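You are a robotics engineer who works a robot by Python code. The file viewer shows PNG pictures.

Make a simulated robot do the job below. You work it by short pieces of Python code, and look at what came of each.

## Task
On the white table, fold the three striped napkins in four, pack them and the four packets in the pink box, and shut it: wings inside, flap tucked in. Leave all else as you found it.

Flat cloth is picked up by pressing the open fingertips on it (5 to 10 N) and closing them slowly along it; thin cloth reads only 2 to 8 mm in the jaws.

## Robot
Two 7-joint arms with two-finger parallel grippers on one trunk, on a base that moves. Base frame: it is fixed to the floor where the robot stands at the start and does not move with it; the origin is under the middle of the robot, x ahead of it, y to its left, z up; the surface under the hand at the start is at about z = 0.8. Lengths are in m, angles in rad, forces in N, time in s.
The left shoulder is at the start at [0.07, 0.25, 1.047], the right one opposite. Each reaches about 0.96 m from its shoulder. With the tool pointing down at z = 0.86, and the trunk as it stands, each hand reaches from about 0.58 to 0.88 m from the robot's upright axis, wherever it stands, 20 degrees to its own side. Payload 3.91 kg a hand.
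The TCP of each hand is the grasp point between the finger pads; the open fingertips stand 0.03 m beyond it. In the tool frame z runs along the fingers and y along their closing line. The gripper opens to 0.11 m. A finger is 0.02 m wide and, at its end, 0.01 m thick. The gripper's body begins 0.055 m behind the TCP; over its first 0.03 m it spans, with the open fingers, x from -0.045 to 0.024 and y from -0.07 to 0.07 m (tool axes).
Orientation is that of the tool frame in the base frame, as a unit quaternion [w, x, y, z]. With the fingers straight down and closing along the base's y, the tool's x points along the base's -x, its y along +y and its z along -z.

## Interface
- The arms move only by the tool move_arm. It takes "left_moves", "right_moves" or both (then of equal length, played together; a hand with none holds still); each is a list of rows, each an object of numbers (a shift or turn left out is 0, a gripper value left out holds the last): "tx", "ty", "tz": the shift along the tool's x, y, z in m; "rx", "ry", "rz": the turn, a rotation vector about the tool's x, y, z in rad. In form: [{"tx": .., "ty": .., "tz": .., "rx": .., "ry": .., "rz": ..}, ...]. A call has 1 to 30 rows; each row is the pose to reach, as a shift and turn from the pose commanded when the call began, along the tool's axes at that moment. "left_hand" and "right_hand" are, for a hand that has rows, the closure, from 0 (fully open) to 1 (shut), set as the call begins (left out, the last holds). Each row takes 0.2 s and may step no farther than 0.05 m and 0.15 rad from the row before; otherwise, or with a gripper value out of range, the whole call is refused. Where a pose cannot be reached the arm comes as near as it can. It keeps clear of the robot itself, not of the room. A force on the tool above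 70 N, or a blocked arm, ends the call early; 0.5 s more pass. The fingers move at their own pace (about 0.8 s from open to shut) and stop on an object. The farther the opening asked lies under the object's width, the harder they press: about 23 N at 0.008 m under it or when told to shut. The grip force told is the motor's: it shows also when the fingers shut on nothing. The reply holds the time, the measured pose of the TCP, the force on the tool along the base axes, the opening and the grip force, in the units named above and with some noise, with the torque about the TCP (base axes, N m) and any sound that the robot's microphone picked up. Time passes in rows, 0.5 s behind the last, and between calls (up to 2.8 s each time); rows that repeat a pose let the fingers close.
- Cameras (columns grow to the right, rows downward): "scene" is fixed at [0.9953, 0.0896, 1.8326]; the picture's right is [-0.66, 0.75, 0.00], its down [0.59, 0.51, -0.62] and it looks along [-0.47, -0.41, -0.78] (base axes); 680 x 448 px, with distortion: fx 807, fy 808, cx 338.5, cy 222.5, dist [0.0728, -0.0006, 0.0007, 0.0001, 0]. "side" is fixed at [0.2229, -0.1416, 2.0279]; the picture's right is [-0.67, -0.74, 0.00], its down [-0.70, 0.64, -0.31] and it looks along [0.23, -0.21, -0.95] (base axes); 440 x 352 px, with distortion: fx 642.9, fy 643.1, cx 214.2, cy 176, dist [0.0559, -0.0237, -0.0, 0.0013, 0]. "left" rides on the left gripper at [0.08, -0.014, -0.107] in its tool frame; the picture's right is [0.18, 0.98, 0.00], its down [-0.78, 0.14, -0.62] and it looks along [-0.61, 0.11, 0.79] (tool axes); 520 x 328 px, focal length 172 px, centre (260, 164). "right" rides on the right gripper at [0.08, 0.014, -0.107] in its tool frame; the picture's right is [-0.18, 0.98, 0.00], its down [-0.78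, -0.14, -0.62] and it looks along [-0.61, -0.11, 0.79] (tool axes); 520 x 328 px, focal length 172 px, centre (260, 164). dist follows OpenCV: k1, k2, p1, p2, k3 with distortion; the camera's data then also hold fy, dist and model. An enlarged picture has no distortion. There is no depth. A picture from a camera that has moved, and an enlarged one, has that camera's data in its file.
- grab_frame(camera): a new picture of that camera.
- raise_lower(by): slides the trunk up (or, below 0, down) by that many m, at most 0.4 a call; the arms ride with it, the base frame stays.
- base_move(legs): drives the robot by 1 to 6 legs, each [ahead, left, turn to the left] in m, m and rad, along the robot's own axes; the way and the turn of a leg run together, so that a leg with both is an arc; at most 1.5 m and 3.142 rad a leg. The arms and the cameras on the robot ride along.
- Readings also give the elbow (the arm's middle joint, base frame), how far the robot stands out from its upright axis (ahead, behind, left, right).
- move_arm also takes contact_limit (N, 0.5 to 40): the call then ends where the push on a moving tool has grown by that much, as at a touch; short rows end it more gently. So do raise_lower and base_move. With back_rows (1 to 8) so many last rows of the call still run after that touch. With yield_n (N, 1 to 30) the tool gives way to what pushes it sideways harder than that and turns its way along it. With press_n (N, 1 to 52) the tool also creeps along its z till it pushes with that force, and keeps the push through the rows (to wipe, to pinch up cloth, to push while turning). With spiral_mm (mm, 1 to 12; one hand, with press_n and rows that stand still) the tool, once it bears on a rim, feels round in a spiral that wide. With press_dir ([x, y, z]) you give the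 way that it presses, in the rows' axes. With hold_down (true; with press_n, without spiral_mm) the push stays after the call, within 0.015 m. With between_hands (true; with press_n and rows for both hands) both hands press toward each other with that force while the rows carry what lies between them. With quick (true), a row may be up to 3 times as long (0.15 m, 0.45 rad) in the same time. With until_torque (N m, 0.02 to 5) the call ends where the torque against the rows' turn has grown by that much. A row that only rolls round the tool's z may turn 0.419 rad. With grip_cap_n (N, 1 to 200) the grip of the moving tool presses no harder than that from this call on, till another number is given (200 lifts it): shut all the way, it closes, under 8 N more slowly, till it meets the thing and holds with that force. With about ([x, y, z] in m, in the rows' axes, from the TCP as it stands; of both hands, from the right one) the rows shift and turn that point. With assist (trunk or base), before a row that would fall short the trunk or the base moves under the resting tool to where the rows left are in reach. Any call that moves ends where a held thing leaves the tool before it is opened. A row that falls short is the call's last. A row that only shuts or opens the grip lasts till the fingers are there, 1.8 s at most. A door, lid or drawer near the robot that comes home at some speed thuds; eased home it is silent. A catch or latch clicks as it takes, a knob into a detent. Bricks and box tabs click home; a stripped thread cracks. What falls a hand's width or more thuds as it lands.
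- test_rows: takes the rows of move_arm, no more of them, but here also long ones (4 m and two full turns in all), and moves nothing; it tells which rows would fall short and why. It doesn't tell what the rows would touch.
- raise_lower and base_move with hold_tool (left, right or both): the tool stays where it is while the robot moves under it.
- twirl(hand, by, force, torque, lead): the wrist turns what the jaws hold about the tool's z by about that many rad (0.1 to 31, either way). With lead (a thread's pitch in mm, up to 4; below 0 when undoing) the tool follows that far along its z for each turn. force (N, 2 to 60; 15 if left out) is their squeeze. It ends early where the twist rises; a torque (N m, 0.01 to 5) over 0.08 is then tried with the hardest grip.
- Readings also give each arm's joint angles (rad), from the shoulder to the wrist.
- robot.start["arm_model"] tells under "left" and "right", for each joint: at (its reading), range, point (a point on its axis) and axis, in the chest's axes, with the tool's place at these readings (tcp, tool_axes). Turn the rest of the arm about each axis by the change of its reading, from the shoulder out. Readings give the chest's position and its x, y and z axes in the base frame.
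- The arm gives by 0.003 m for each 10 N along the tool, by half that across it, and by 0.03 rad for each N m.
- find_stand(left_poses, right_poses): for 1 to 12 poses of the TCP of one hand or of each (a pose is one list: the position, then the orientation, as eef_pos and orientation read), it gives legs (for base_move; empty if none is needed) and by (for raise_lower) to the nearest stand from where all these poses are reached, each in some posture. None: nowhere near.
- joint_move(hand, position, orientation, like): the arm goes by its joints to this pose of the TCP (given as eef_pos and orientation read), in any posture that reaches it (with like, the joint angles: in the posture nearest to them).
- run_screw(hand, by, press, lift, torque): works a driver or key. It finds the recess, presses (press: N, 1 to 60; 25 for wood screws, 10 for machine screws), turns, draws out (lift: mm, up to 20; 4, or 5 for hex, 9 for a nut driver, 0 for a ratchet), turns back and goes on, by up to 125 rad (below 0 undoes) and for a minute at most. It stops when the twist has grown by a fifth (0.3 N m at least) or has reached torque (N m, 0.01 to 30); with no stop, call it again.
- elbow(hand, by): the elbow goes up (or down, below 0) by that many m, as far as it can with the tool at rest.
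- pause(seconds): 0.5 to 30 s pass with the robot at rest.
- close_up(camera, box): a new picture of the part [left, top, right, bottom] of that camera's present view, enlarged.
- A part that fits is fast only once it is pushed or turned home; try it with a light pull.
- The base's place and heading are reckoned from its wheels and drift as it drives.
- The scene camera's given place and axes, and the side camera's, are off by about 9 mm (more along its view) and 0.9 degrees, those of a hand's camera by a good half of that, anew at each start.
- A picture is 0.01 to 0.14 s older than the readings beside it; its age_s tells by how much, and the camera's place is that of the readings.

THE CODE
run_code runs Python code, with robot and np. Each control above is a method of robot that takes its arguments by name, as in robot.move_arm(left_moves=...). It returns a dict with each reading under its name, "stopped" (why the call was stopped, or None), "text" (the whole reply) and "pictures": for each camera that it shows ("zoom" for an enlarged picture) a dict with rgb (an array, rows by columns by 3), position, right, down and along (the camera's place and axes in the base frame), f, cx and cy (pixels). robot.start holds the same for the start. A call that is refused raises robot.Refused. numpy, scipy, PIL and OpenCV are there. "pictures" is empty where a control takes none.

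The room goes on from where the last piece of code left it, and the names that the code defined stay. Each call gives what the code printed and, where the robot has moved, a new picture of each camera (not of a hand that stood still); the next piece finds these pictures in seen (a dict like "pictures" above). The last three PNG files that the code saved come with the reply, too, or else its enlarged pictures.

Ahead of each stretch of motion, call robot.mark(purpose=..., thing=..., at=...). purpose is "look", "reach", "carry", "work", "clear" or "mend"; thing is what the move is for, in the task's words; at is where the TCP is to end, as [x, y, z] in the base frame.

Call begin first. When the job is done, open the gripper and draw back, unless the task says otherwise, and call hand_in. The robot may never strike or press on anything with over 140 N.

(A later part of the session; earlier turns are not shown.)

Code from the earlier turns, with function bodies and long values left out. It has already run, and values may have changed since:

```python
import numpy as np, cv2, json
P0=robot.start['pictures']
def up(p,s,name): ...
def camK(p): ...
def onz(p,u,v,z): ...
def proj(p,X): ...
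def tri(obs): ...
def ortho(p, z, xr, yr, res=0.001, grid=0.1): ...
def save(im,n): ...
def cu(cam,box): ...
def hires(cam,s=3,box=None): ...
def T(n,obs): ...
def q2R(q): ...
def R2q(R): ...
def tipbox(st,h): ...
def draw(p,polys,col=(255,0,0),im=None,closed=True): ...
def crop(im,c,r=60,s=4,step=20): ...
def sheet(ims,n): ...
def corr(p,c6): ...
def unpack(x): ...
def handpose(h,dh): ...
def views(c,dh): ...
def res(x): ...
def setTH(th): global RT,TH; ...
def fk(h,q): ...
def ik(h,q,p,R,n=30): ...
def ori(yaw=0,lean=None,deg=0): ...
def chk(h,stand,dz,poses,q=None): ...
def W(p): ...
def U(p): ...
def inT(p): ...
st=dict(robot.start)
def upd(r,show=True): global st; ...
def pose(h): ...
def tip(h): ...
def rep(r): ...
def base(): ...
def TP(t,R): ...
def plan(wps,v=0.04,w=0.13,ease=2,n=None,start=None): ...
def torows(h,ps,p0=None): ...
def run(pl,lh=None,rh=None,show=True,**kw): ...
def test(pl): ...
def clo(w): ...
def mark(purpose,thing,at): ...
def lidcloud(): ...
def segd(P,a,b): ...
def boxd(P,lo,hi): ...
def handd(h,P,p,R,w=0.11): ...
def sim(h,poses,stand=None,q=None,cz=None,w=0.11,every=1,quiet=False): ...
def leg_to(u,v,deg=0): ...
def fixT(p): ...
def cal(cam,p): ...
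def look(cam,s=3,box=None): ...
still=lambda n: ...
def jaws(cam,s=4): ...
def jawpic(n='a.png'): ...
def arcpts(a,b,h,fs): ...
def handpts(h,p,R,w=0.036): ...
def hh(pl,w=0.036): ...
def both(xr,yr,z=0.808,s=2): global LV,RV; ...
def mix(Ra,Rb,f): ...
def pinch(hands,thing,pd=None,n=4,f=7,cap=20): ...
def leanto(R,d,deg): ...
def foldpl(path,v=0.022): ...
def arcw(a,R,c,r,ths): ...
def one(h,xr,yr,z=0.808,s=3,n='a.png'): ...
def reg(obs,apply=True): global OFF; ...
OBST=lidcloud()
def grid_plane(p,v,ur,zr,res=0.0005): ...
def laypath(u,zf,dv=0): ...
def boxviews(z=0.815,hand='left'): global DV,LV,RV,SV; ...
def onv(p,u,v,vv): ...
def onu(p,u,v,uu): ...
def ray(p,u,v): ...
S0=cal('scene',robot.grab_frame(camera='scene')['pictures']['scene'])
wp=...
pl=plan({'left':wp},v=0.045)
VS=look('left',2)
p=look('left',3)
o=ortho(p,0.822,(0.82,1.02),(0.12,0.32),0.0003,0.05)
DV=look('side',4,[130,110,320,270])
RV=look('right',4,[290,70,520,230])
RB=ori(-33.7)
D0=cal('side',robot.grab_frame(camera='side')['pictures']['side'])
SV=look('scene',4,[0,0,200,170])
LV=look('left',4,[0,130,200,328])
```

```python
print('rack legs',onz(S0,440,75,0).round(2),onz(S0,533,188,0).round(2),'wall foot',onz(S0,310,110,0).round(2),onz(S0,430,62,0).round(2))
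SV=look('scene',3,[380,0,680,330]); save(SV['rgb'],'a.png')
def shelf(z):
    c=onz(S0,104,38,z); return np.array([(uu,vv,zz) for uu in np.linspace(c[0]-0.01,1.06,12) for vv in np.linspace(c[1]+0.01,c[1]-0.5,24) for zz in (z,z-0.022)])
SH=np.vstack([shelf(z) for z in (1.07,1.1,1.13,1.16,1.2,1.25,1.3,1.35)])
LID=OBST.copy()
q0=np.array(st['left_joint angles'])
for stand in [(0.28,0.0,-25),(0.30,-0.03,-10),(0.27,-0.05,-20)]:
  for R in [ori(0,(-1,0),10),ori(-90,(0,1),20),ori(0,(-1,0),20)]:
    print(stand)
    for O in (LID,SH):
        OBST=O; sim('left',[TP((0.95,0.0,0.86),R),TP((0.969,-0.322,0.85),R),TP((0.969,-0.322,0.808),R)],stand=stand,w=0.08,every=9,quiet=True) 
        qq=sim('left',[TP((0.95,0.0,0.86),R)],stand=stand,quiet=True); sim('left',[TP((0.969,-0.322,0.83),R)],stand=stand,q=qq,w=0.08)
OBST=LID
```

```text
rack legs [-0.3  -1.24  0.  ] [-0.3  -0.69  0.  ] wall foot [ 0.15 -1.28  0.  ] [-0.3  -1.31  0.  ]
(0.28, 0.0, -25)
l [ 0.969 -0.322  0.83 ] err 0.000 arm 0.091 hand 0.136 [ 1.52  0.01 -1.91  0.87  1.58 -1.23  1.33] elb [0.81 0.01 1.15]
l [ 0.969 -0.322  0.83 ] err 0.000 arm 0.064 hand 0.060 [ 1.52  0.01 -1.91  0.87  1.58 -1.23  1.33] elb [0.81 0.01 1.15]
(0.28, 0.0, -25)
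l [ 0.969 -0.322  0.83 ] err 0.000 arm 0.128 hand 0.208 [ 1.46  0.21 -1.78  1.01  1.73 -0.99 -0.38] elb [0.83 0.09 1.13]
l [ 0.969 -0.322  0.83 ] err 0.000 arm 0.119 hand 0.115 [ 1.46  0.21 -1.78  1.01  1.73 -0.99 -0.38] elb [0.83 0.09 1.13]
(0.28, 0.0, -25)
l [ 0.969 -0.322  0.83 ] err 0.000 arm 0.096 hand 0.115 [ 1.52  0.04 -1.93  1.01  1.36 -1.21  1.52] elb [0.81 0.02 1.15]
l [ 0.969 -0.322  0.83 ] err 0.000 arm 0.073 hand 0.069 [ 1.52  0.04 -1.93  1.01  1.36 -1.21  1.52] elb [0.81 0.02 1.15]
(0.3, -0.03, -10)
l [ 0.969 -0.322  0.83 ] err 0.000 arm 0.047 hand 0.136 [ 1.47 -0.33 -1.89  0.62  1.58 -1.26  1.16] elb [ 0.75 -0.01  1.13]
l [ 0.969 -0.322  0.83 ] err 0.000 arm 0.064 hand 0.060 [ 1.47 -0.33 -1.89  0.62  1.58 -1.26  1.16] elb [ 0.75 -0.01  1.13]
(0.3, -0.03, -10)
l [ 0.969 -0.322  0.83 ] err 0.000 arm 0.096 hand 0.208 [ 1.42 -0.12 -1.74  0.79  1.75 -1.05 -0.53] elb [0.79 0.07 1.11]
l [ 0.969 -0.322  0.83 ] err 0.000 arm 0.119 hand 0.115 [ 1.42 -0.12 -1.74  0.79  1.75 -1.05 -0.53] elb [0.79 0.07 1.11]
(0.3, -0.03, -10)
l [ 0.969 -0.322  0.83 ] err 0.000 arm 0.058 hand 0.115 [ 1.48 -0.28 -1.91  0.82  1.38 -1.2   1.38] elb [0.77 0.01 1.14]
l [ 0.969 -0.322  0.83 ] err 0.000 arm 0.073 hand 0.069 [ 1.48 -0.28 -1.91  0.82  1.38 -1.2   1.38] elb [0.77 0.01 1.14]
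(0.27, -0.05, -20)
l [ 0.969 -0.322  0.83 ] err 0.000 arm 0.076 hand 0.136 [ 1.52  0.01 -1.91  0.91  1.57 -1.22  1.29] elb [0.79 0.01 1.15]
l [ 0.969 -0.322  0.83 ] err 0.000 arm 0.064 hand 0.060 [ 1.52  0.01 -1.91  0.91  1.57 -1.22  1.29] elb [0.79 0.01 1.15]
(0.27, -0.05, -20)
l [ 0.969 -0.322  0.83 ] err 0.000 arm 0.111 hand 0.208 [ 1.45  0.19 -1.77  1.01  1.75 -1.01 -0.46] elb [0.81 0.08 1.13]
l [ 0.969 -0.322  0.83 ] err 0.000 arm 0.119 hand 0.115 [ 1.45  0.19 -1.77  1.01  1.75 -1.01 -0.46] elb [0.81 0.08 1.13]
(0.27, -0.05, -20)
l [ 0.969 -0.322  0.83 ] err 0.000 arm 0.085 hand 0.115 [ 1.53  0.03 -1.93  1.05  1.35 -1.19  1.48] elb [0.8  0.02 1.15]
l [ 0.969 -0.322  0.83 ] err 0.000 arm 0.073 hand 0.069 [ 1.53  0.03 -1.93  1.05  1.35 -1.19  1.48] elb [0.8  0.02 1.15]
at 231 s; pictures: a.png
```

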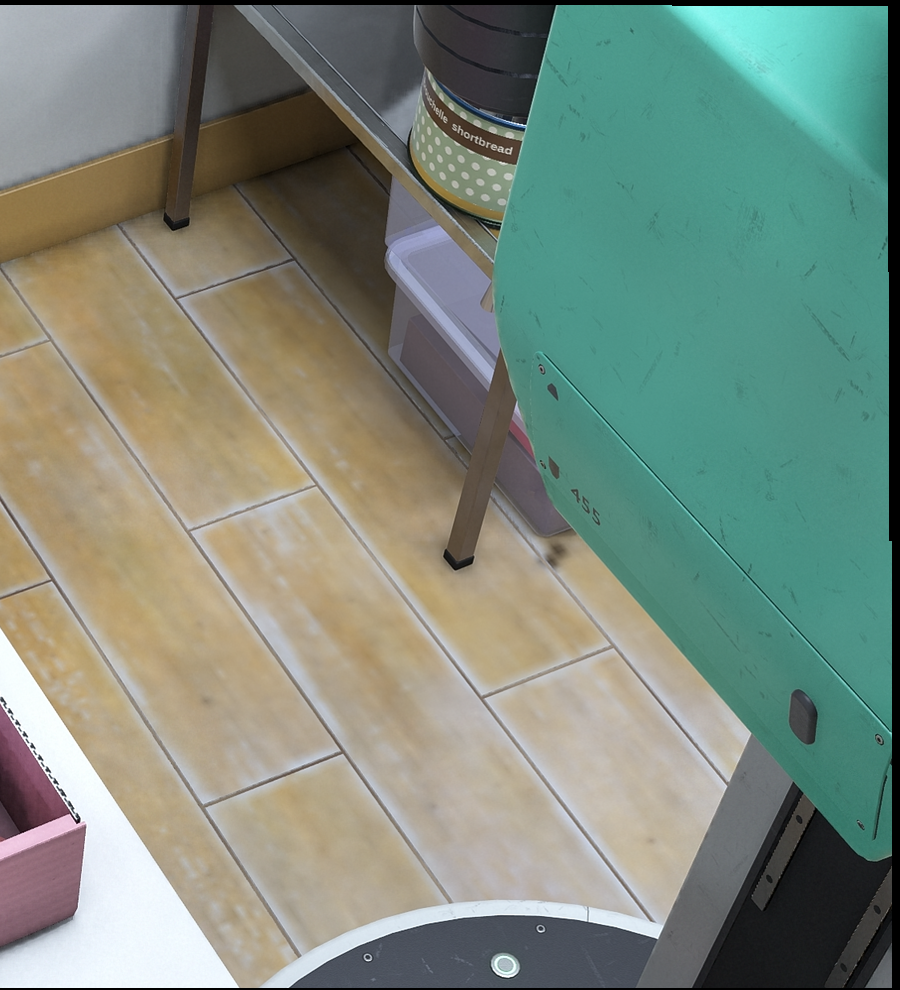

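```python
RK=ori(-90,(0,1),3)
wp=[TP((0.912,0.2158,0.84),RB),TP((0.84,0.205,0.90),ori(-48)),TP((0.66,0.15,0.93),ori(-78)),TP((0.587,0.02,0.93),RK),TP((0.59,-0.18,0.925),RK),TP((0.598,-0.268,0.915),RK),TP((0.604,-0.279,0.885),RK)]
pl=plan({'left':wp},v=0.04)
print(len(pl['left'])); sim('left',pl['left']+[TP((0.604,-0.279,0.812),RK)],w=0.094,every=2); test(pl)
print(hh({'left':pl['left'],'right':[pose('right')]*len(pl['left'])}).min())
test({'left':[pl['left'][-1],TP((0.604,-0.279,0.812),RK)]})
```

```text
22
l [0.916 0.216 0.821] err 0.000 arm 0.275 hand 0.255 [ 1.51  0.35 -1.89  0.94  1.73 -1.27  0.  ] elb [0.61 0.4  1.15]
l [0.883 0.212 0.876] err 0.000 arm 0.266 hand 0.234 [ 1.61  0.45 -1.89  1.17  1.73 -1.32  0.  ] elb [0.6  0.43 1.19]
l [0.812 0.2   0.908] err 0.000 arm 0.228 hand 0.179 [ 1.69  0.56 -1.89  1.5   1.7  -1.33 -0.  ] elb [0.58 0.47 1.21]
l [0.736 0.182 0.923] err 0.000 arm 0.196 hand 0.150 [ 1.74  0.63 -1.89  1.77  1.67 -1.33 -0.  ] elb [0.56 0.5  1.23]
l [0.663 0.152 0.93 ] err 0.000 arm 0.172 hand 0.129 [ 1.77  0.63 -1.88  1.99  1.64 -1.33 -0.01] elb [0.56 0.5  1.24]
l [0.611 0.092 0.93 ] err 0.000 arm 0.148 hand 0.088 [ 1.76  0.51 -1.85  2.08  1.63 -1.3   0.08] elb [0.58 0.46 1.24]
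l [0.587 0.016 0.93 ] err 0.000 arm 0.115 hand 0.038 [ 1.74  0.33 -1.81  2.03  1.63 -1.28  0.12] elb [0.61 0.39 1.24]
l [ 0.588 -0.063  0.929] err 0.000 arm 0.069 hand 0.033 [ 1.72  0.13 -1.79  1.86  1.65 -1.29  0.16] elb [0.62 0.31 1.23]
l [ 0.589 -0.143  0.927] err 0.000 arm 0.060 hand 0.032 [ 1.69 -0.07 -1.77  1.66  1.67 -1.31  0.15] elb [0.62 0.23 1.22]
l [ 0.592 -0.223  0.923] err 0.000 arm 0.056 hand 0.029 [ 1.66 -0.27 -1.75  1.4   1.69 -1.33  0.09] elb [0.61 0.15 1.21]
l [ 0.602 -0.276  0.898] err 0.006 arm 0.037 hand 0.019 [ 1.51 -0.39 -1.68  1.17  1.56 -1.42  0.01] elb [0.59 0.11 1.15]
l [ 0.604 -0.279  0.812] err 0.013 arm 0.031 hand 0.017 [ 1.23 -0.39 -1.6   1.08  1.25 -1.47 -0.06] elb [0.57 0.11 1.06]
22 rows; every row is in reach
0.06
2 rows; every row is in reach
at 231 s; pictures: scene, side
```

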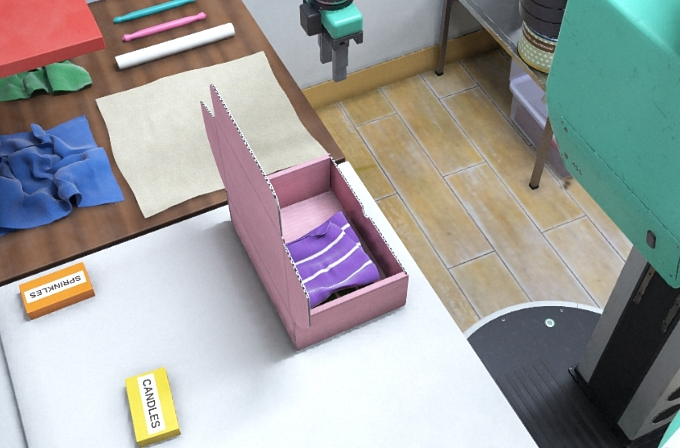

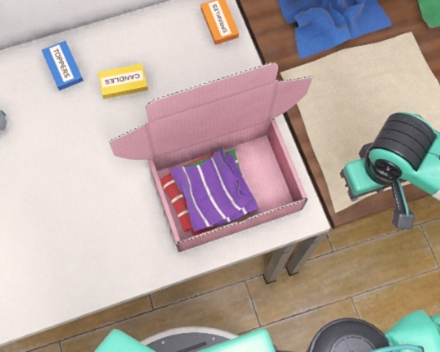

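```python
RK=ori(-90,(0,1),6)
wp=[TP((0.912,0.2158,0.84),RB),TP((0.84,0.205,0.90),ori(-48)),TP((0.66,0.15,0.93),ori(-78)),TP((0.587,0.02,0.93),RK),TP((0.59,-0.18,0.925),RK),TP((0.598,-0.268,0.915),RK),TP((0.603,-0.279,0.885),RK)]
pl=plan({'left':wp},v=0.04)
mark('carry','balloons packet',(0.604,-0.279,0.842))
run(pl)
LV=look('left',2);RV=look('right',2)
save(np.hstack([ortho(p,0.89,(0.49,0.72),(-0.36,-0.13),0.0004,0.05) for p in(LV,RV)]),'a.png')
save(np.vstack([LV['rgb'],RV['rgb']]),'b.png')
```

```text
t=236.0 stopped: None [] {"left joints allow a turn about the tool's z of": [2.967, -2.967]}
  L tip [ 0.6026 -0.279   0.8849] z [-0.   -0.11 -0.99] F [0.6 0.3 0. ] w 0.0936 g 6.5 elb [0.59 0.11 1.18] q [ 1.58 -0.36 -1.78  1.24  1.65 -1.27  0.03]
  R tip [ 0.4691 -0.4078  0.9793] z [-0.  0. -1.] F [-0.   0.1 -0.3] w 0.0364 g 0.0 elb [ 0.17 -0.62  1.19] q [ 1.44  1.74 -1.36  2.43  1.65 -1.61  0.69]
at 236 s; pictures: scene, left, side, a.png, b.png
```

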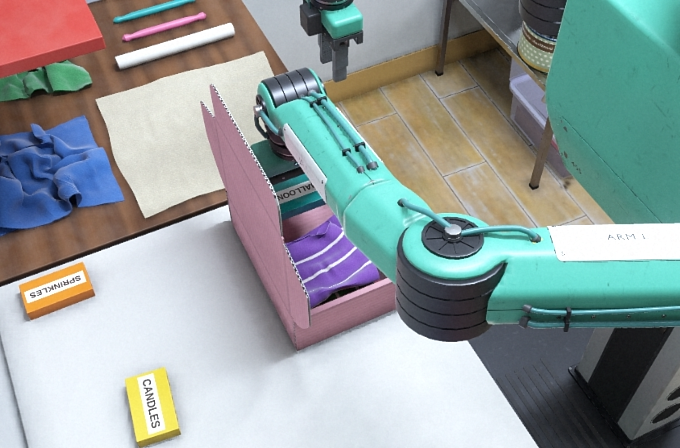

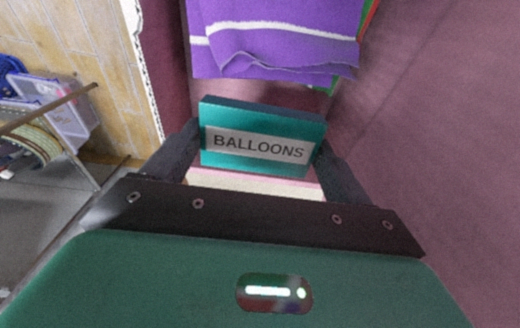

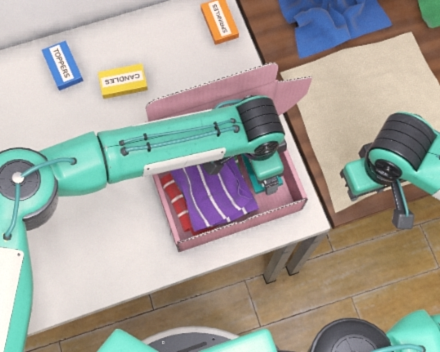

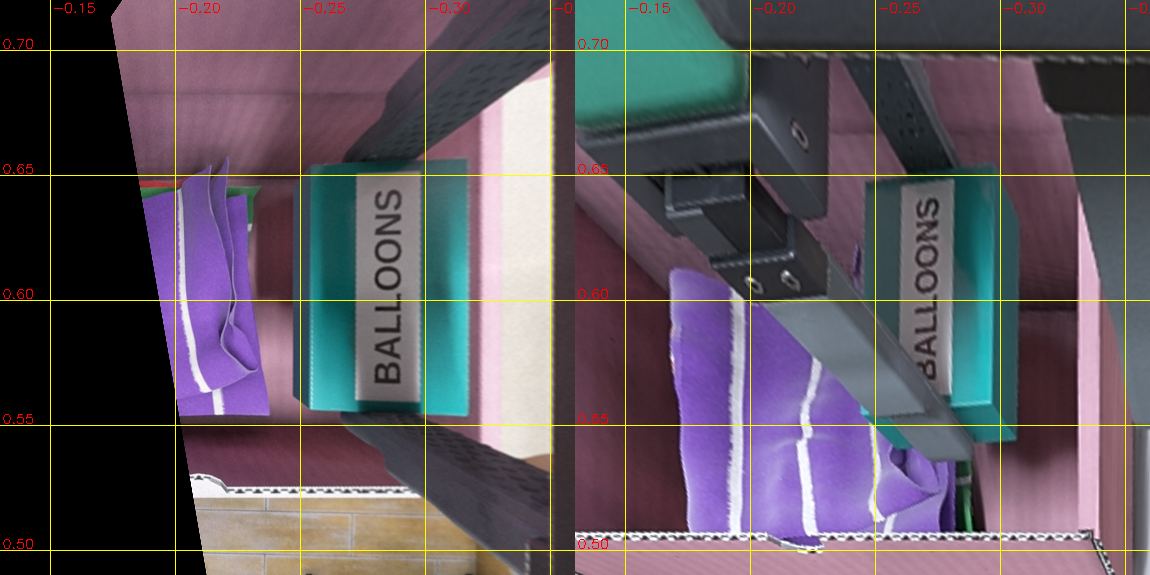

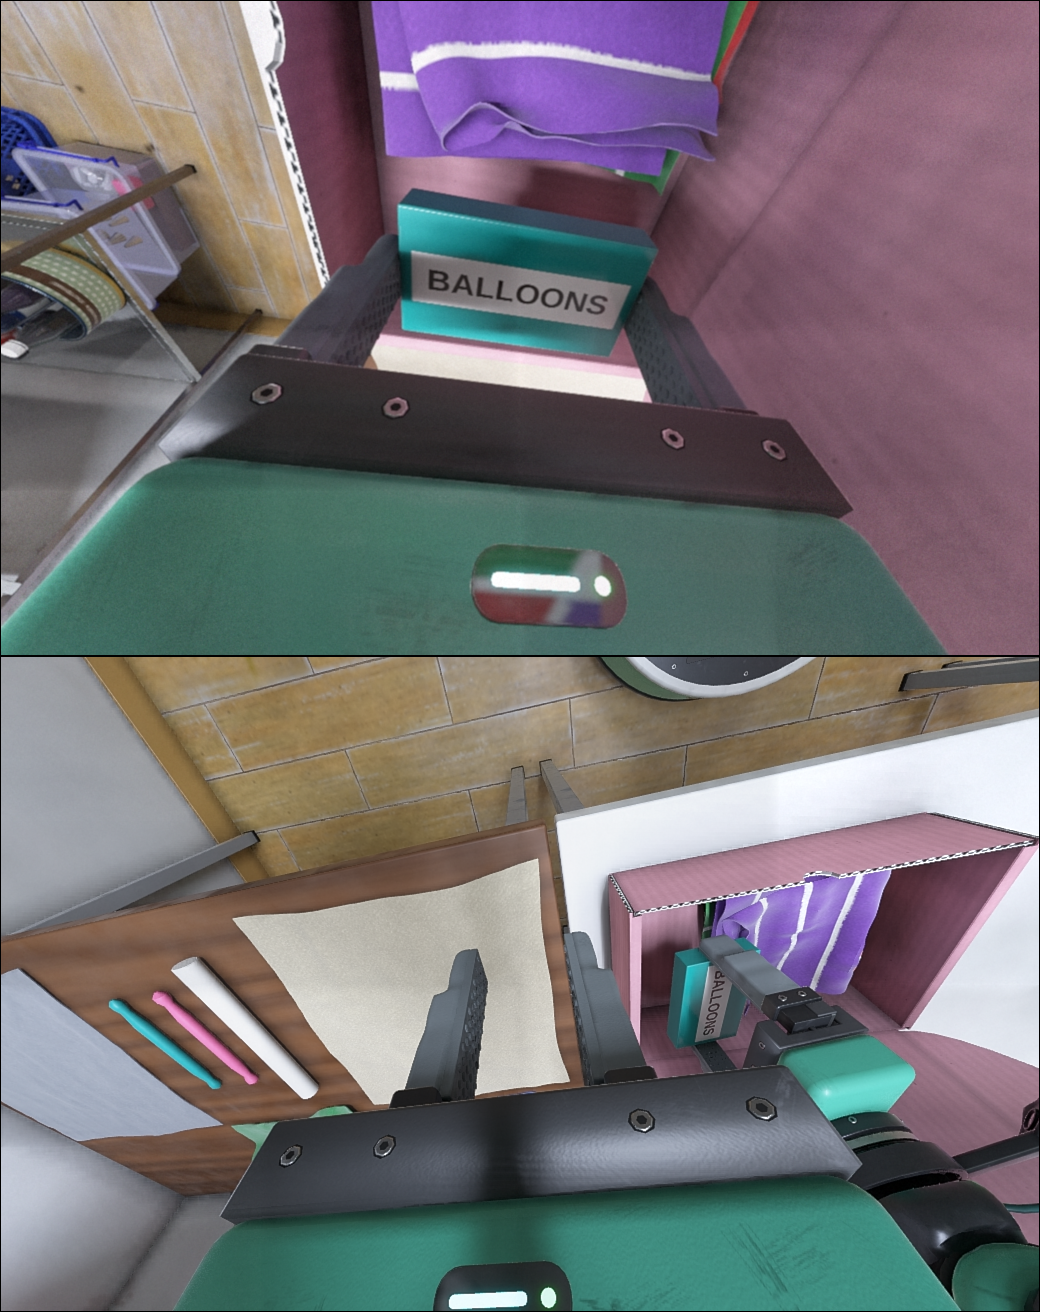

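```python
r=run(plan({'left':[TP((0.604,-0.281,0.85),RK),TP((0.604,-0.281,0.8145),RK)]},v=0.022))
assert not r['stopped']
mark('clear','balloons packet',(0.60,-0.27,0.945))
upd(robot.move_arm(left_moves=still(1),left_hand=float(clo(0.103)),grip_cap_n=200))
LV=look('left',2);RV=look('right',3,[290,70,520,230]); save(np.hstack([LV['rgb'][:480],RV['rgb']]),'a.png')
RC=leanto(ori(-6.7),(-0.993,0.117),16)
wp=[TP((0.603,-0.279,0.86),RK),TP((0.597,-0.26,0.91),RK),TP((0.585,-0.15,0.925),RK),TP((0.585,0.02,0.925),RK),TP((0.66,0.12,0.92),mix(RK,RC,.3)),TP((0.82,0.10,0.90),mix(RK,RC,.75)),TP((0.885,-0.02,0.875),RC),TP((0.890,-0.081,0.858),RC)]
pl=plan({'left':wp},v=0.045)
print(len(pl['left'])); sim('left',pl['left']+[TP((0.902,-0.082,0.809),RC)],w=0.11,every=2); test(pl)
```

```text
t=237.6 stopped: None [] {"left joints allow a turn about the tool's z of": [2.967, -2.967]}
  L tip [ 0.604  -0.2812  0.8147] z [ 0.   -0.11 -0.99] F [0.5 0.5 0.2] w 0.0936 g 6.5 elb [0.59 0.1  1.14] q [ 1.48 -0.39 -1.88  1.17  1.6  -1.18  0.01]
  R tip [ 0.4692 -0.4079  0.9792] z [-0.  0. -1.] F [-0.1  0.2 -0.7] w 0.0364 g 0.1 elb [ 0.17 -0.62  1.19] q [ 1.44  1.74 -1.36  2.43  1.65 -1.61  0.69]
t=238.4 stopped: None [] {'left_mean force': [0.38, 0.31, 0.14], 'right_mean force': [0.09, 0.06, -0.41], "left joints allow a turn about the tool's z of": [2.967, -2.967]}
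  L tip [ 0.6044 -0.2807  0.8146] z [ 0.   -0.11 -0.99] F [ 0.2  0.5 -0.1] w 0.1024 g 0.1 elb [0.59 0.1  1.14] q [ 1.48 -0.39 -1.88  1.17  1.6  -1.18  0.02]
  R tip [ 0.4692 -0.4079  0.9792] z [-0.  0. -1.] F [-0.1 -0.  -0.2] w 0.0364 g 0.0 elb [ 0.17 -0.62  1.19] q [ 1.44  1.74 -1.36  2.43  1.65 -1.61  0.69]
24
l [ 0.604 -0.281  0.829] err 0.002 arm 0.038 hand 0.016 [ 1.42 -0.39 -1.78  1.14  1.51 -1.28  0.  ] elb [0.58 0.11 1.12]
l [ 0.599 -0.267  0.901] err 0.000 arm 0.045 hand 0.022 [ 1.55 -0.35 -1.71  1.26  1.59 -1.34  0.05] elb [0.6  0.12 1.17]
l [ 0.587 -0.186  0.924] err 0.000 arm 0.058 hand 0.034 [ 1.62 -0.14 -1.7   1.57  1.6  -1.33  0.15] elb [0.62 0.2  1.19]
l [ 0.585 -0.097  0.925] err 0.000 arm 0.064 hand 0.036 [ 1.64  0.08 -1.72  1.82  1.58 -1.31  0.18] elb [0.63 0.29 1.2 ]
l [ 0.585 -0.009  0.925] err 0.000 arm 0.105 hand 0.036 [ 1.65  0.31 -1.74  2.01  1.57 -1.3   0.14] elb [0.62 0.38 1.2 ]
l [0.603 0.072 0.924] err 0.000 arm 0.149 hand 0.086 [ 1.66  0.53 -1.77  2.12  1.52 -1.28  0.2 ] elb [0.58 0.46 1.21]
l [0.658 0.12  0.92 ] err 0.000 arm 0.167 hand 0.110 [ 1.66  0.65 -1.78  2.05  1.49 -1.26  0.28] elb [0.56 0.5  1.2 ]
l [0.719 0.117 0.915] err 0.000 arm 0.153 hand 0.088 [ 1.64  0.61 -1.78  1.9   1.46 -1.24  0.43] elb [0.57 0.49 1.2 ]
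l [0.786 0.108 0.906] err 0.000 arm 0.144 hand 0.088 [ 1.61  0.52 -1.77  1.7   1.44 -1.22  0.58] elb [0.59 0.46 1.19]
l [0.842 0.081 0.895] err 0.000 arm 0.132 hand 0.091 [ 1.58  0.39 -1.77  1.48  1.41 -1.21  0.77] elb [0.61 0.41 1.18]
l [0.88  0.004 0.88 ] err 0.000 arm 0.104 hand 0.043 [ 1.54  0.16 -1.76  1.21  1.39 -1.22  0.94] elb [0.63 0.32 1.16]
l [ 0.89  -0.067  0.862] err 0.000 arm 0.072 hand 0.043 [ 1.5  -0.04 -1.76  0.97  1.38 -1.21  0.98] elb [0.63 0.24 1.14]
l [ 0.902 -0.082  0.809] err 0.000 arm 0.043 hand 0.056 [ 1.41 -0.13 -1.78  0.78  1.37 -1.14  0.9 ] elb [0.62 0.2  1.11]
24 rows; every row is in reach
at 238 s; pictures: scene, left, side, a.png
```

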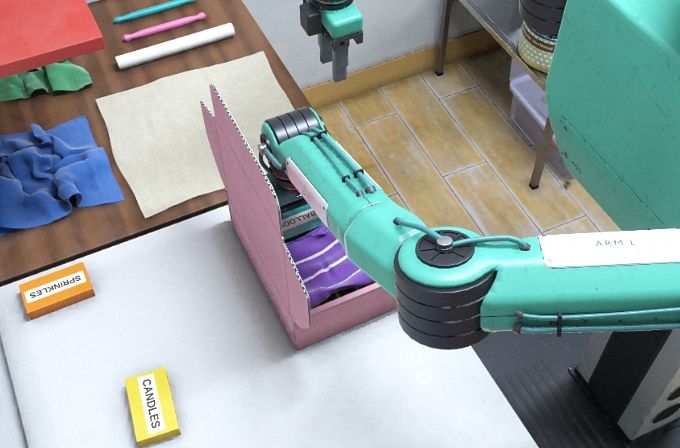

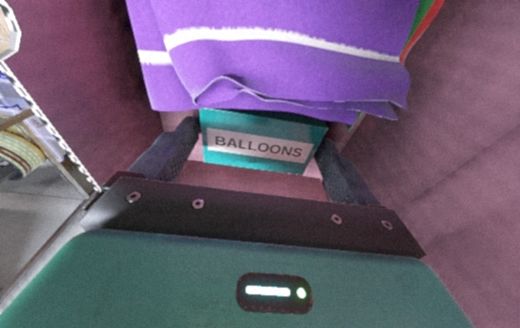

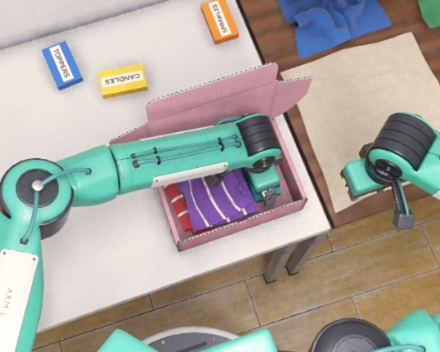

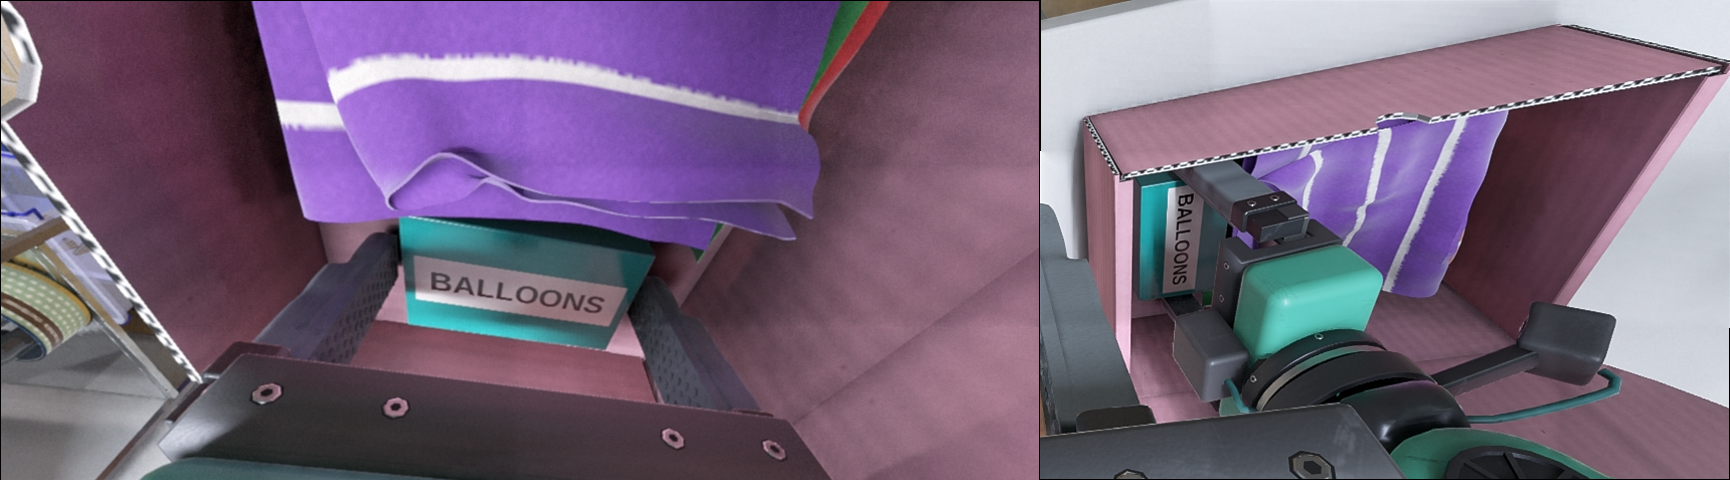

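```python
mark('reach','candles packet',(0.894,-0.081,0.838))
run(pl,lh=0)
def pview(h,c,z=0.822,n='a.png'):
    p=look(h,3); o=ortho(p,z,(c[0]-.1,c[0]+.1),(c[1]-.1,c[1]+.1),0.0003,0.05)
    save(np.hstack([o,cv2.resize(p['rgb'],None,fx=o.shape[0]/984,fy=o.shape[0]/984,interpolation=cv2.INTER_AREA)[:o.shape[0]]]),n); return p
def pctr(c,px):
    P=np.array([(c[0]+.1-y*.0003,c[1]+.1-x*.0003) for x,y in px]); e=[P[(i+1)%4]-P[i] for i in range(4)]
    print('centre',P.mean(0).round(4),'len',[round(float(np.linalg.norm(x)),4) for x in e],'ang',[round(float(np.degrees(np.arctan2(x[1],x[0]))),1) for x in e]); return P.mean(0)
p=pview('left',(0.90,-0.08))
RV=look('right',4,[290,70,520,230]); save(RV['rgb'],'b.png')
```

```text
t=243.7 stopped: None [] {"left joints allow a turn about the tool's z of": [3.84, -2.094]}
  L tip [ 0.8912 -0.0822  0.8576] z [ 0.28 -0.03 -0.96] F [0.5 0.6 0.3] w 0.1096 g 0.1 elb [0.62 0.22 1.16] q [ 1.53 -0.06 -1.84  0.96  1.45 -1.17  0.98]
  R tip [ 0.4692 -0.4076  0.9794] z [-0.  0. -1.] F [ 0.3 -0.1 -0.6] w 0.0364 g 0.0 elb [ 0.16 -0.62  1.19] q [ 1.44  1.74 -1.36  2.43  1.65 -1.61  0.69]
at 244 s; pictures: scene, left, side, a.png, b.png
```

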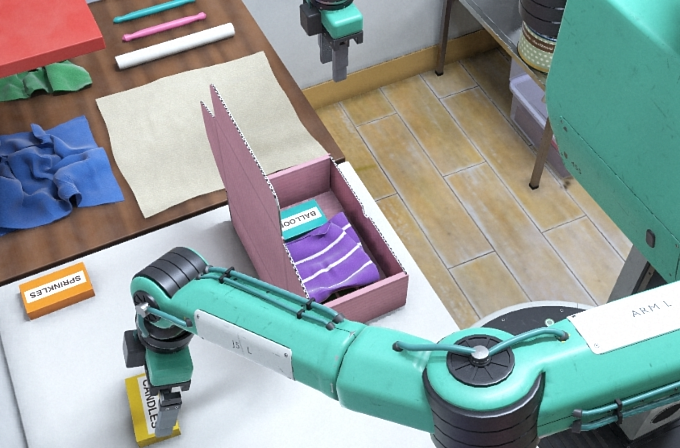

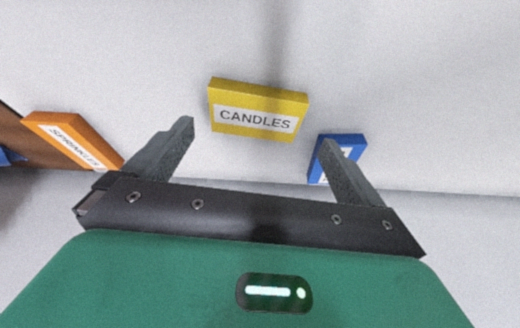

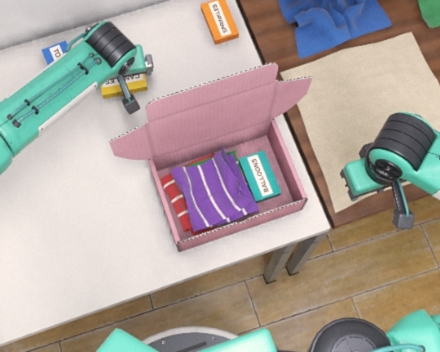

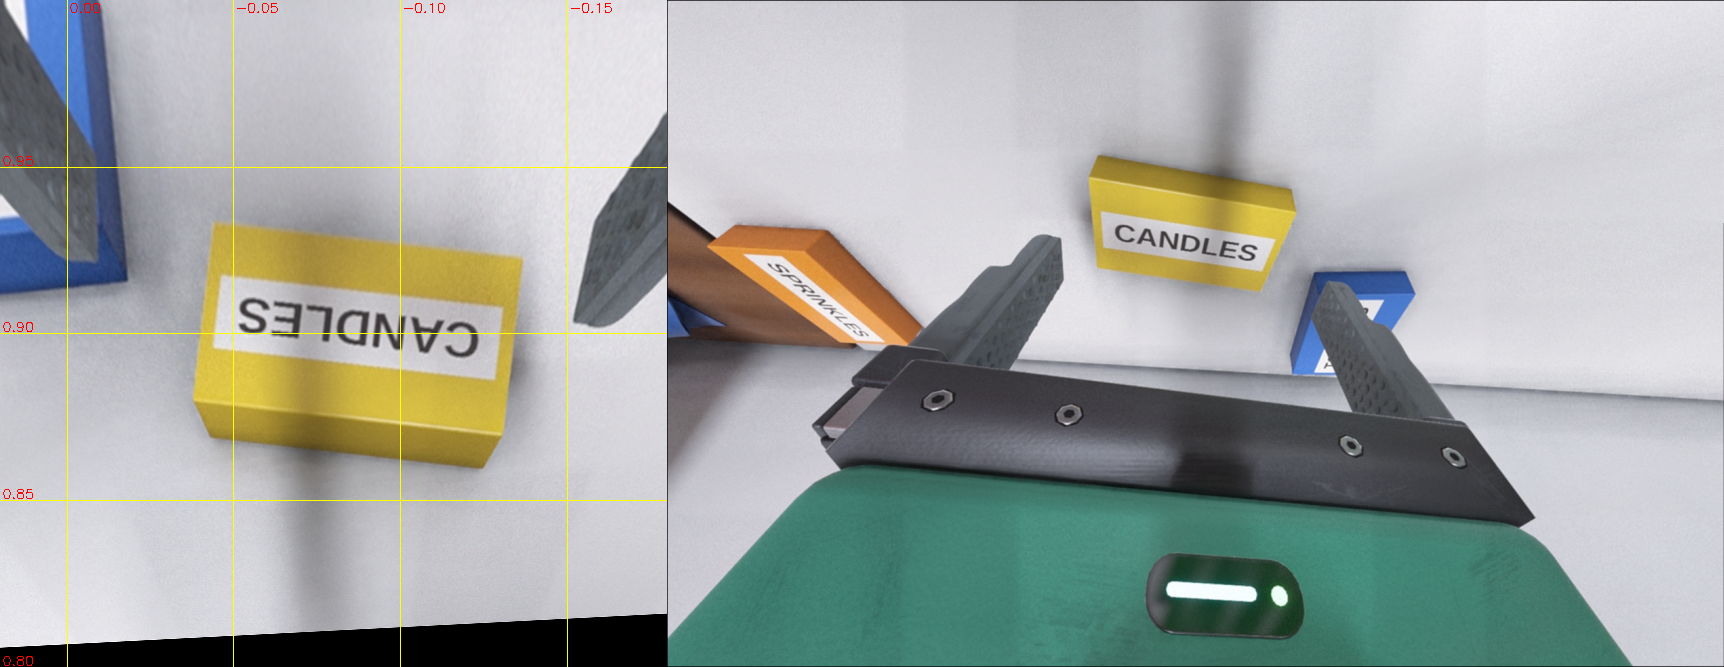

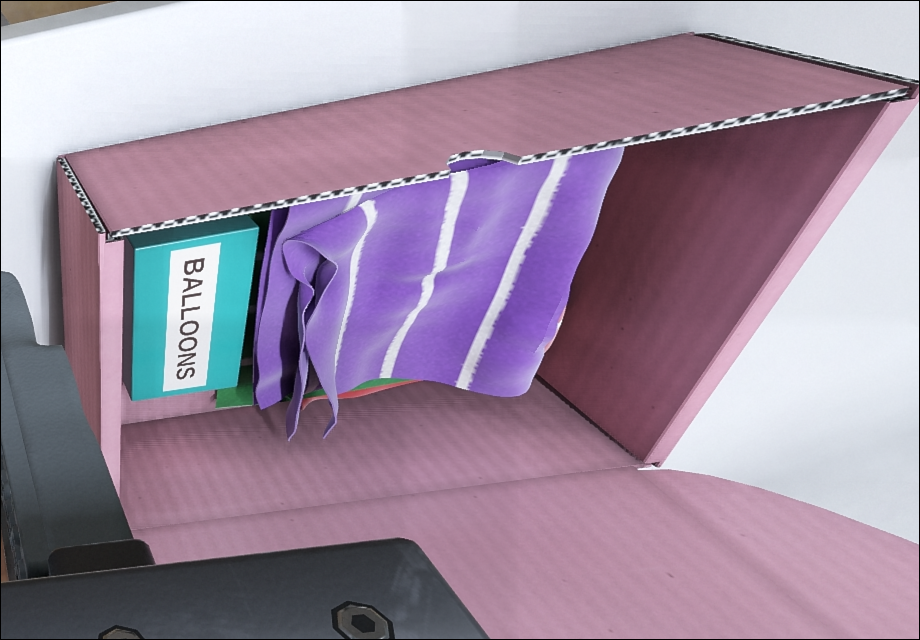

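```python
run(plan({'left':[TP((0.898,-0.0868,0.832),RC),TP((0.903,-0.0873,0.809),RC)]},v=0.03),show=False)
mark('work','candles packet',(0.895,-0.0865,0.838))
r=upd(robot.move_arm(left_moves=still(1),left_hand=1,grip_cap_n=8))
LV=look('left',2); save(LV['rgb'],'a.png')
RK2=ori(-90,(0,1),16)
wp=[TP((0.900,-0.083,0.84),RC),TP((0.885,-0.02,0.885),RC),TP((0.82,0.10,0.905),mix(RK2,RC,.75)),TP((0.66,0.12,0.925),mix(RK2,RC,.3)),TP((0.585,0.02,0.93),RK2),TP((0.588,-0.18,0.925),RK2),TP((0.598,-0.268,0.912),RK2),TP((0.603,-0.282,0.88),RK2),TP((0.604,-0.283,0.845),RK2)]
pl=plan({'left':wp},v=0.042)
print(len(pl['left'])); sim('left',pl['left'],w=0.094,every=2); test(pl)
for p_,n_ in ((RV,'right'),): print([onz(RV,*c,0.825).round(3) for c in [(133,250),(259,227),(237,387),(131,400)]])
```

```text
t=246.6 stopped: None [] {'left_mean force': [0.69, 0.15, 0.69], 'right_mean force': [0.09, -0.02, -0.73], "left joints allow a turn about the tool's z of": [3.84, -2.094]}
  L tip [ 0.9029 -0.0878  0.8099] z [ 0.27 -0.03 -0.96] F [0.8 0.7 1. ] w 0.0936 g 6.5 elb [0.62 0.2  1.12] q [ 1.45 -0.13 -1.87  0.81  1.45 -1.11  0.92]
  R tip [ 0.4691 -0.4078  0.9792] z [-0.  0. -1.] F [ 0.1 -0.2 -0.5] w 0.0364 g 0.0 elb [ 0.16 -0.62  1.19] q [ 1.44  1.75 -1.36  2.43  1.65 -1.61  0.69]
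26
l [ 0.902 -0.087  0.823] err 0.000 arm 0.048 hand 0.056 [ 1.46 -0.15 -1.86  0.79  1.46 -1.13  0.91] elb [0.62 0.2  1.13]
l [ 0.892 -0.048  0.873] err 0.000 arm 0.088 hand 0.045 [ 1.56  0.   -1.84  1.03  1.47 -1.17  0.98] elb [0.63 0.26 1.17]
l [0.869 0.026 0.894] err 0.000 arm 0.112 hand 0.055 [ 1.62  0.23 -1.85  1.32  1.46 -1.15  0.92] elb [0.62 0.35 1.19]
l [0.83  0.094 0.903] err 0.000 arm 0.143 hand 0.096 [ 1.66  0.45 -1.86  1.57  1.46 -1.11  0.74] elb [0.6  0.43 1.2 ]
l [0.773 0.111 0.913] err 0.000 arm 0.157 hand 0.087 [ 1.68  0.57 -1.86  1.77  1.47 -1.1   0.56] elb [0.58 0.48 1.21]
l [0.706 0.119 0.921] err 0.000 arm 0.175 hand 0.104 [ 1.7   0.67 -1.86  1.97  1.48 -1.09  0.4 ] elb [0.56 0.51 1.21]
l [0.648 0.117 0.926] err 0.000 arm 0.190 hand 0.125 [ 1.72  0.72 -1.86  2.11  1.51 -1.08  0.23] elb [0.54 0.53 1.22]
l [0.597 0.06  0.929] err 0.000 arm 0.166 hand 0.089 [ 1.71  0.58 -1.83  2.17  1.52 -1.08  0.16] elb [0.57 0.48 1.22]
l [ 0.585 -0.017  0.93 ] err 0.000 arm 0.126 hand 0.036 [ 1.69  0.37 -1.8   2.06  1.55 -1.08  0.13] elb [0.61 0.41 1.22]
l [ 0.586 -0.098  0.928] err 0.000 arm 0.073 hand 0.035 [ 1.68  0.17 -1.77  1.9   1.56 -1.09  0.18] elb [0.62 0.32 1.21]
l [ 0.588 -0.179  0.925] err 0.000 arm 0.057 hand 0.033 [ 1.65 -0.03 -1.75  1.7   1.58 -1.1   0.17] elb [0.63 0.24 1.21]
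l [ 0.596 -0.259  0.915] err 0.000 arm 0.048 hand 0.025 [ 1.61 -0.23 -1.74  1.43  1.61 -1.12  0.11] elb [0.61 0.17 1.19]
l [ 0.604 -0.283  0.859] err 0.000 arm 0.039 hand 0.017 [ 1.52 -0.3  -1.81  1.3   1.57 -1.07  0.05] elb [0.6  0.14 1.15]
l [ 0.604 -0.283  0.845] err 0.000 arm 0.039 hand 0.017 [ 1.5  -0.31 -1.82  1.29  1.56 -1.05  0.05] elb [0.6  0.14 1.14]
26 rows; every row is in reach
[array([ 0.552, -0.308,  0.825]), array([ 0.552, -0.253,  0.825]), array([ 0.645, -0.252,  0.825]), array([ 0.643, -0.307,  0.825])]
at 247 s; pictures: scene, left, side, a.png
```

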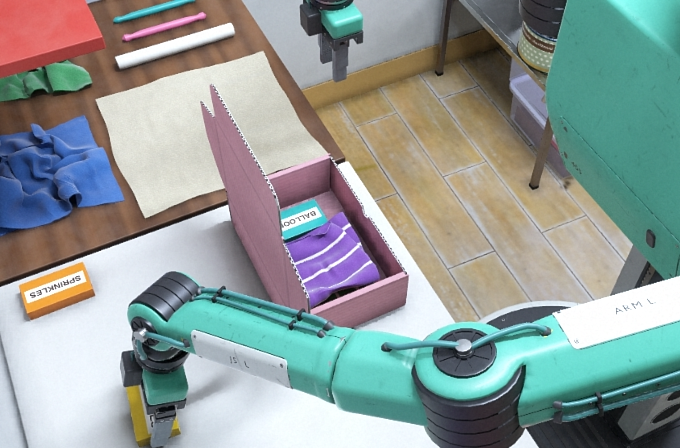

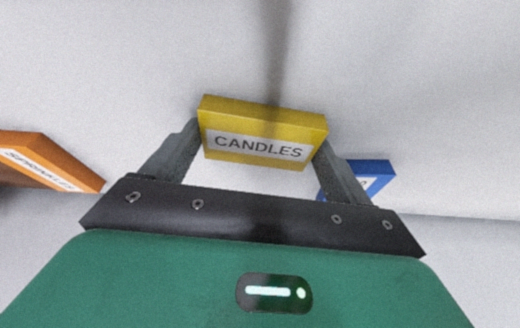

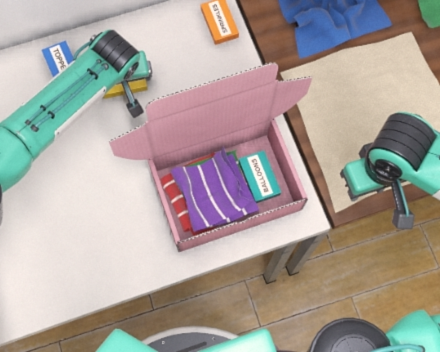

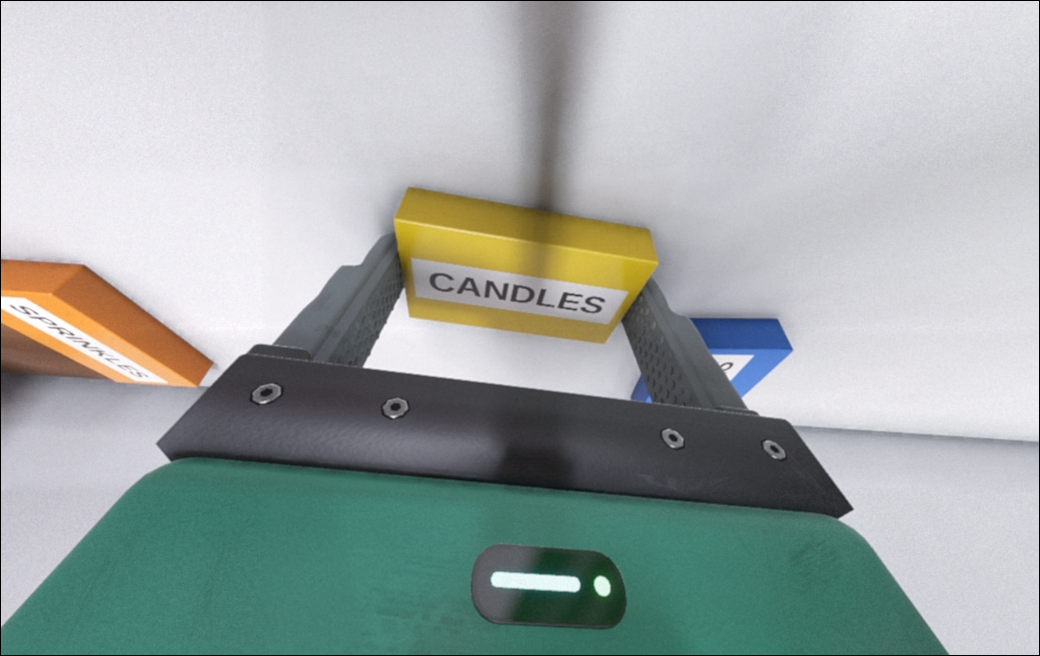

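```python
VSP=look('left',6,[0,120,120,205])
wp[-1]=TP((0.604,-0.282,0.848),RK2); wp.append(TP((0.604,-0.282,0.834),RK2))
mark('carry','candles packet',(0.604,-0.274,0.863))
r=run(plan({'left':wp},v=0.042,ease=3))
LV=look('left',2);RV=look('right',3,[290,70,520,230]); save(np.hstack([LV['rgb'][:480],RV['rgb']]),'a.png'); save(VSP['rgb'],'b.png')
```

```text
t=252.5 stopped: None [] {"left joints allow a turn about the tool's z of": [2.967, -2.967]}
  L tip [ 0.6032 -0.2827  0.834 ] z [ 0.   -0.28 -0.96] F [ 0.3  0.6 -0.2] w 0.0936 g 6.2 elb [0.6  0.14 1.14] q [ 1.5  -0.28 -1.84  1.32  1.53 -1.03  0.08]
  R tip [ 0.4691 -0.4079  0.9792] z [-0.  0. -1.] F [-0.2  0.3 -0.3] w 0.0364 g 0.1 elb [ 0.17 -0.62  1.19] q [ 1.44  1.74 -1.37  2.43  1.65 -1.61  0.69]
at 252 s; pictures: scene, left, side, a.png, b.png
```

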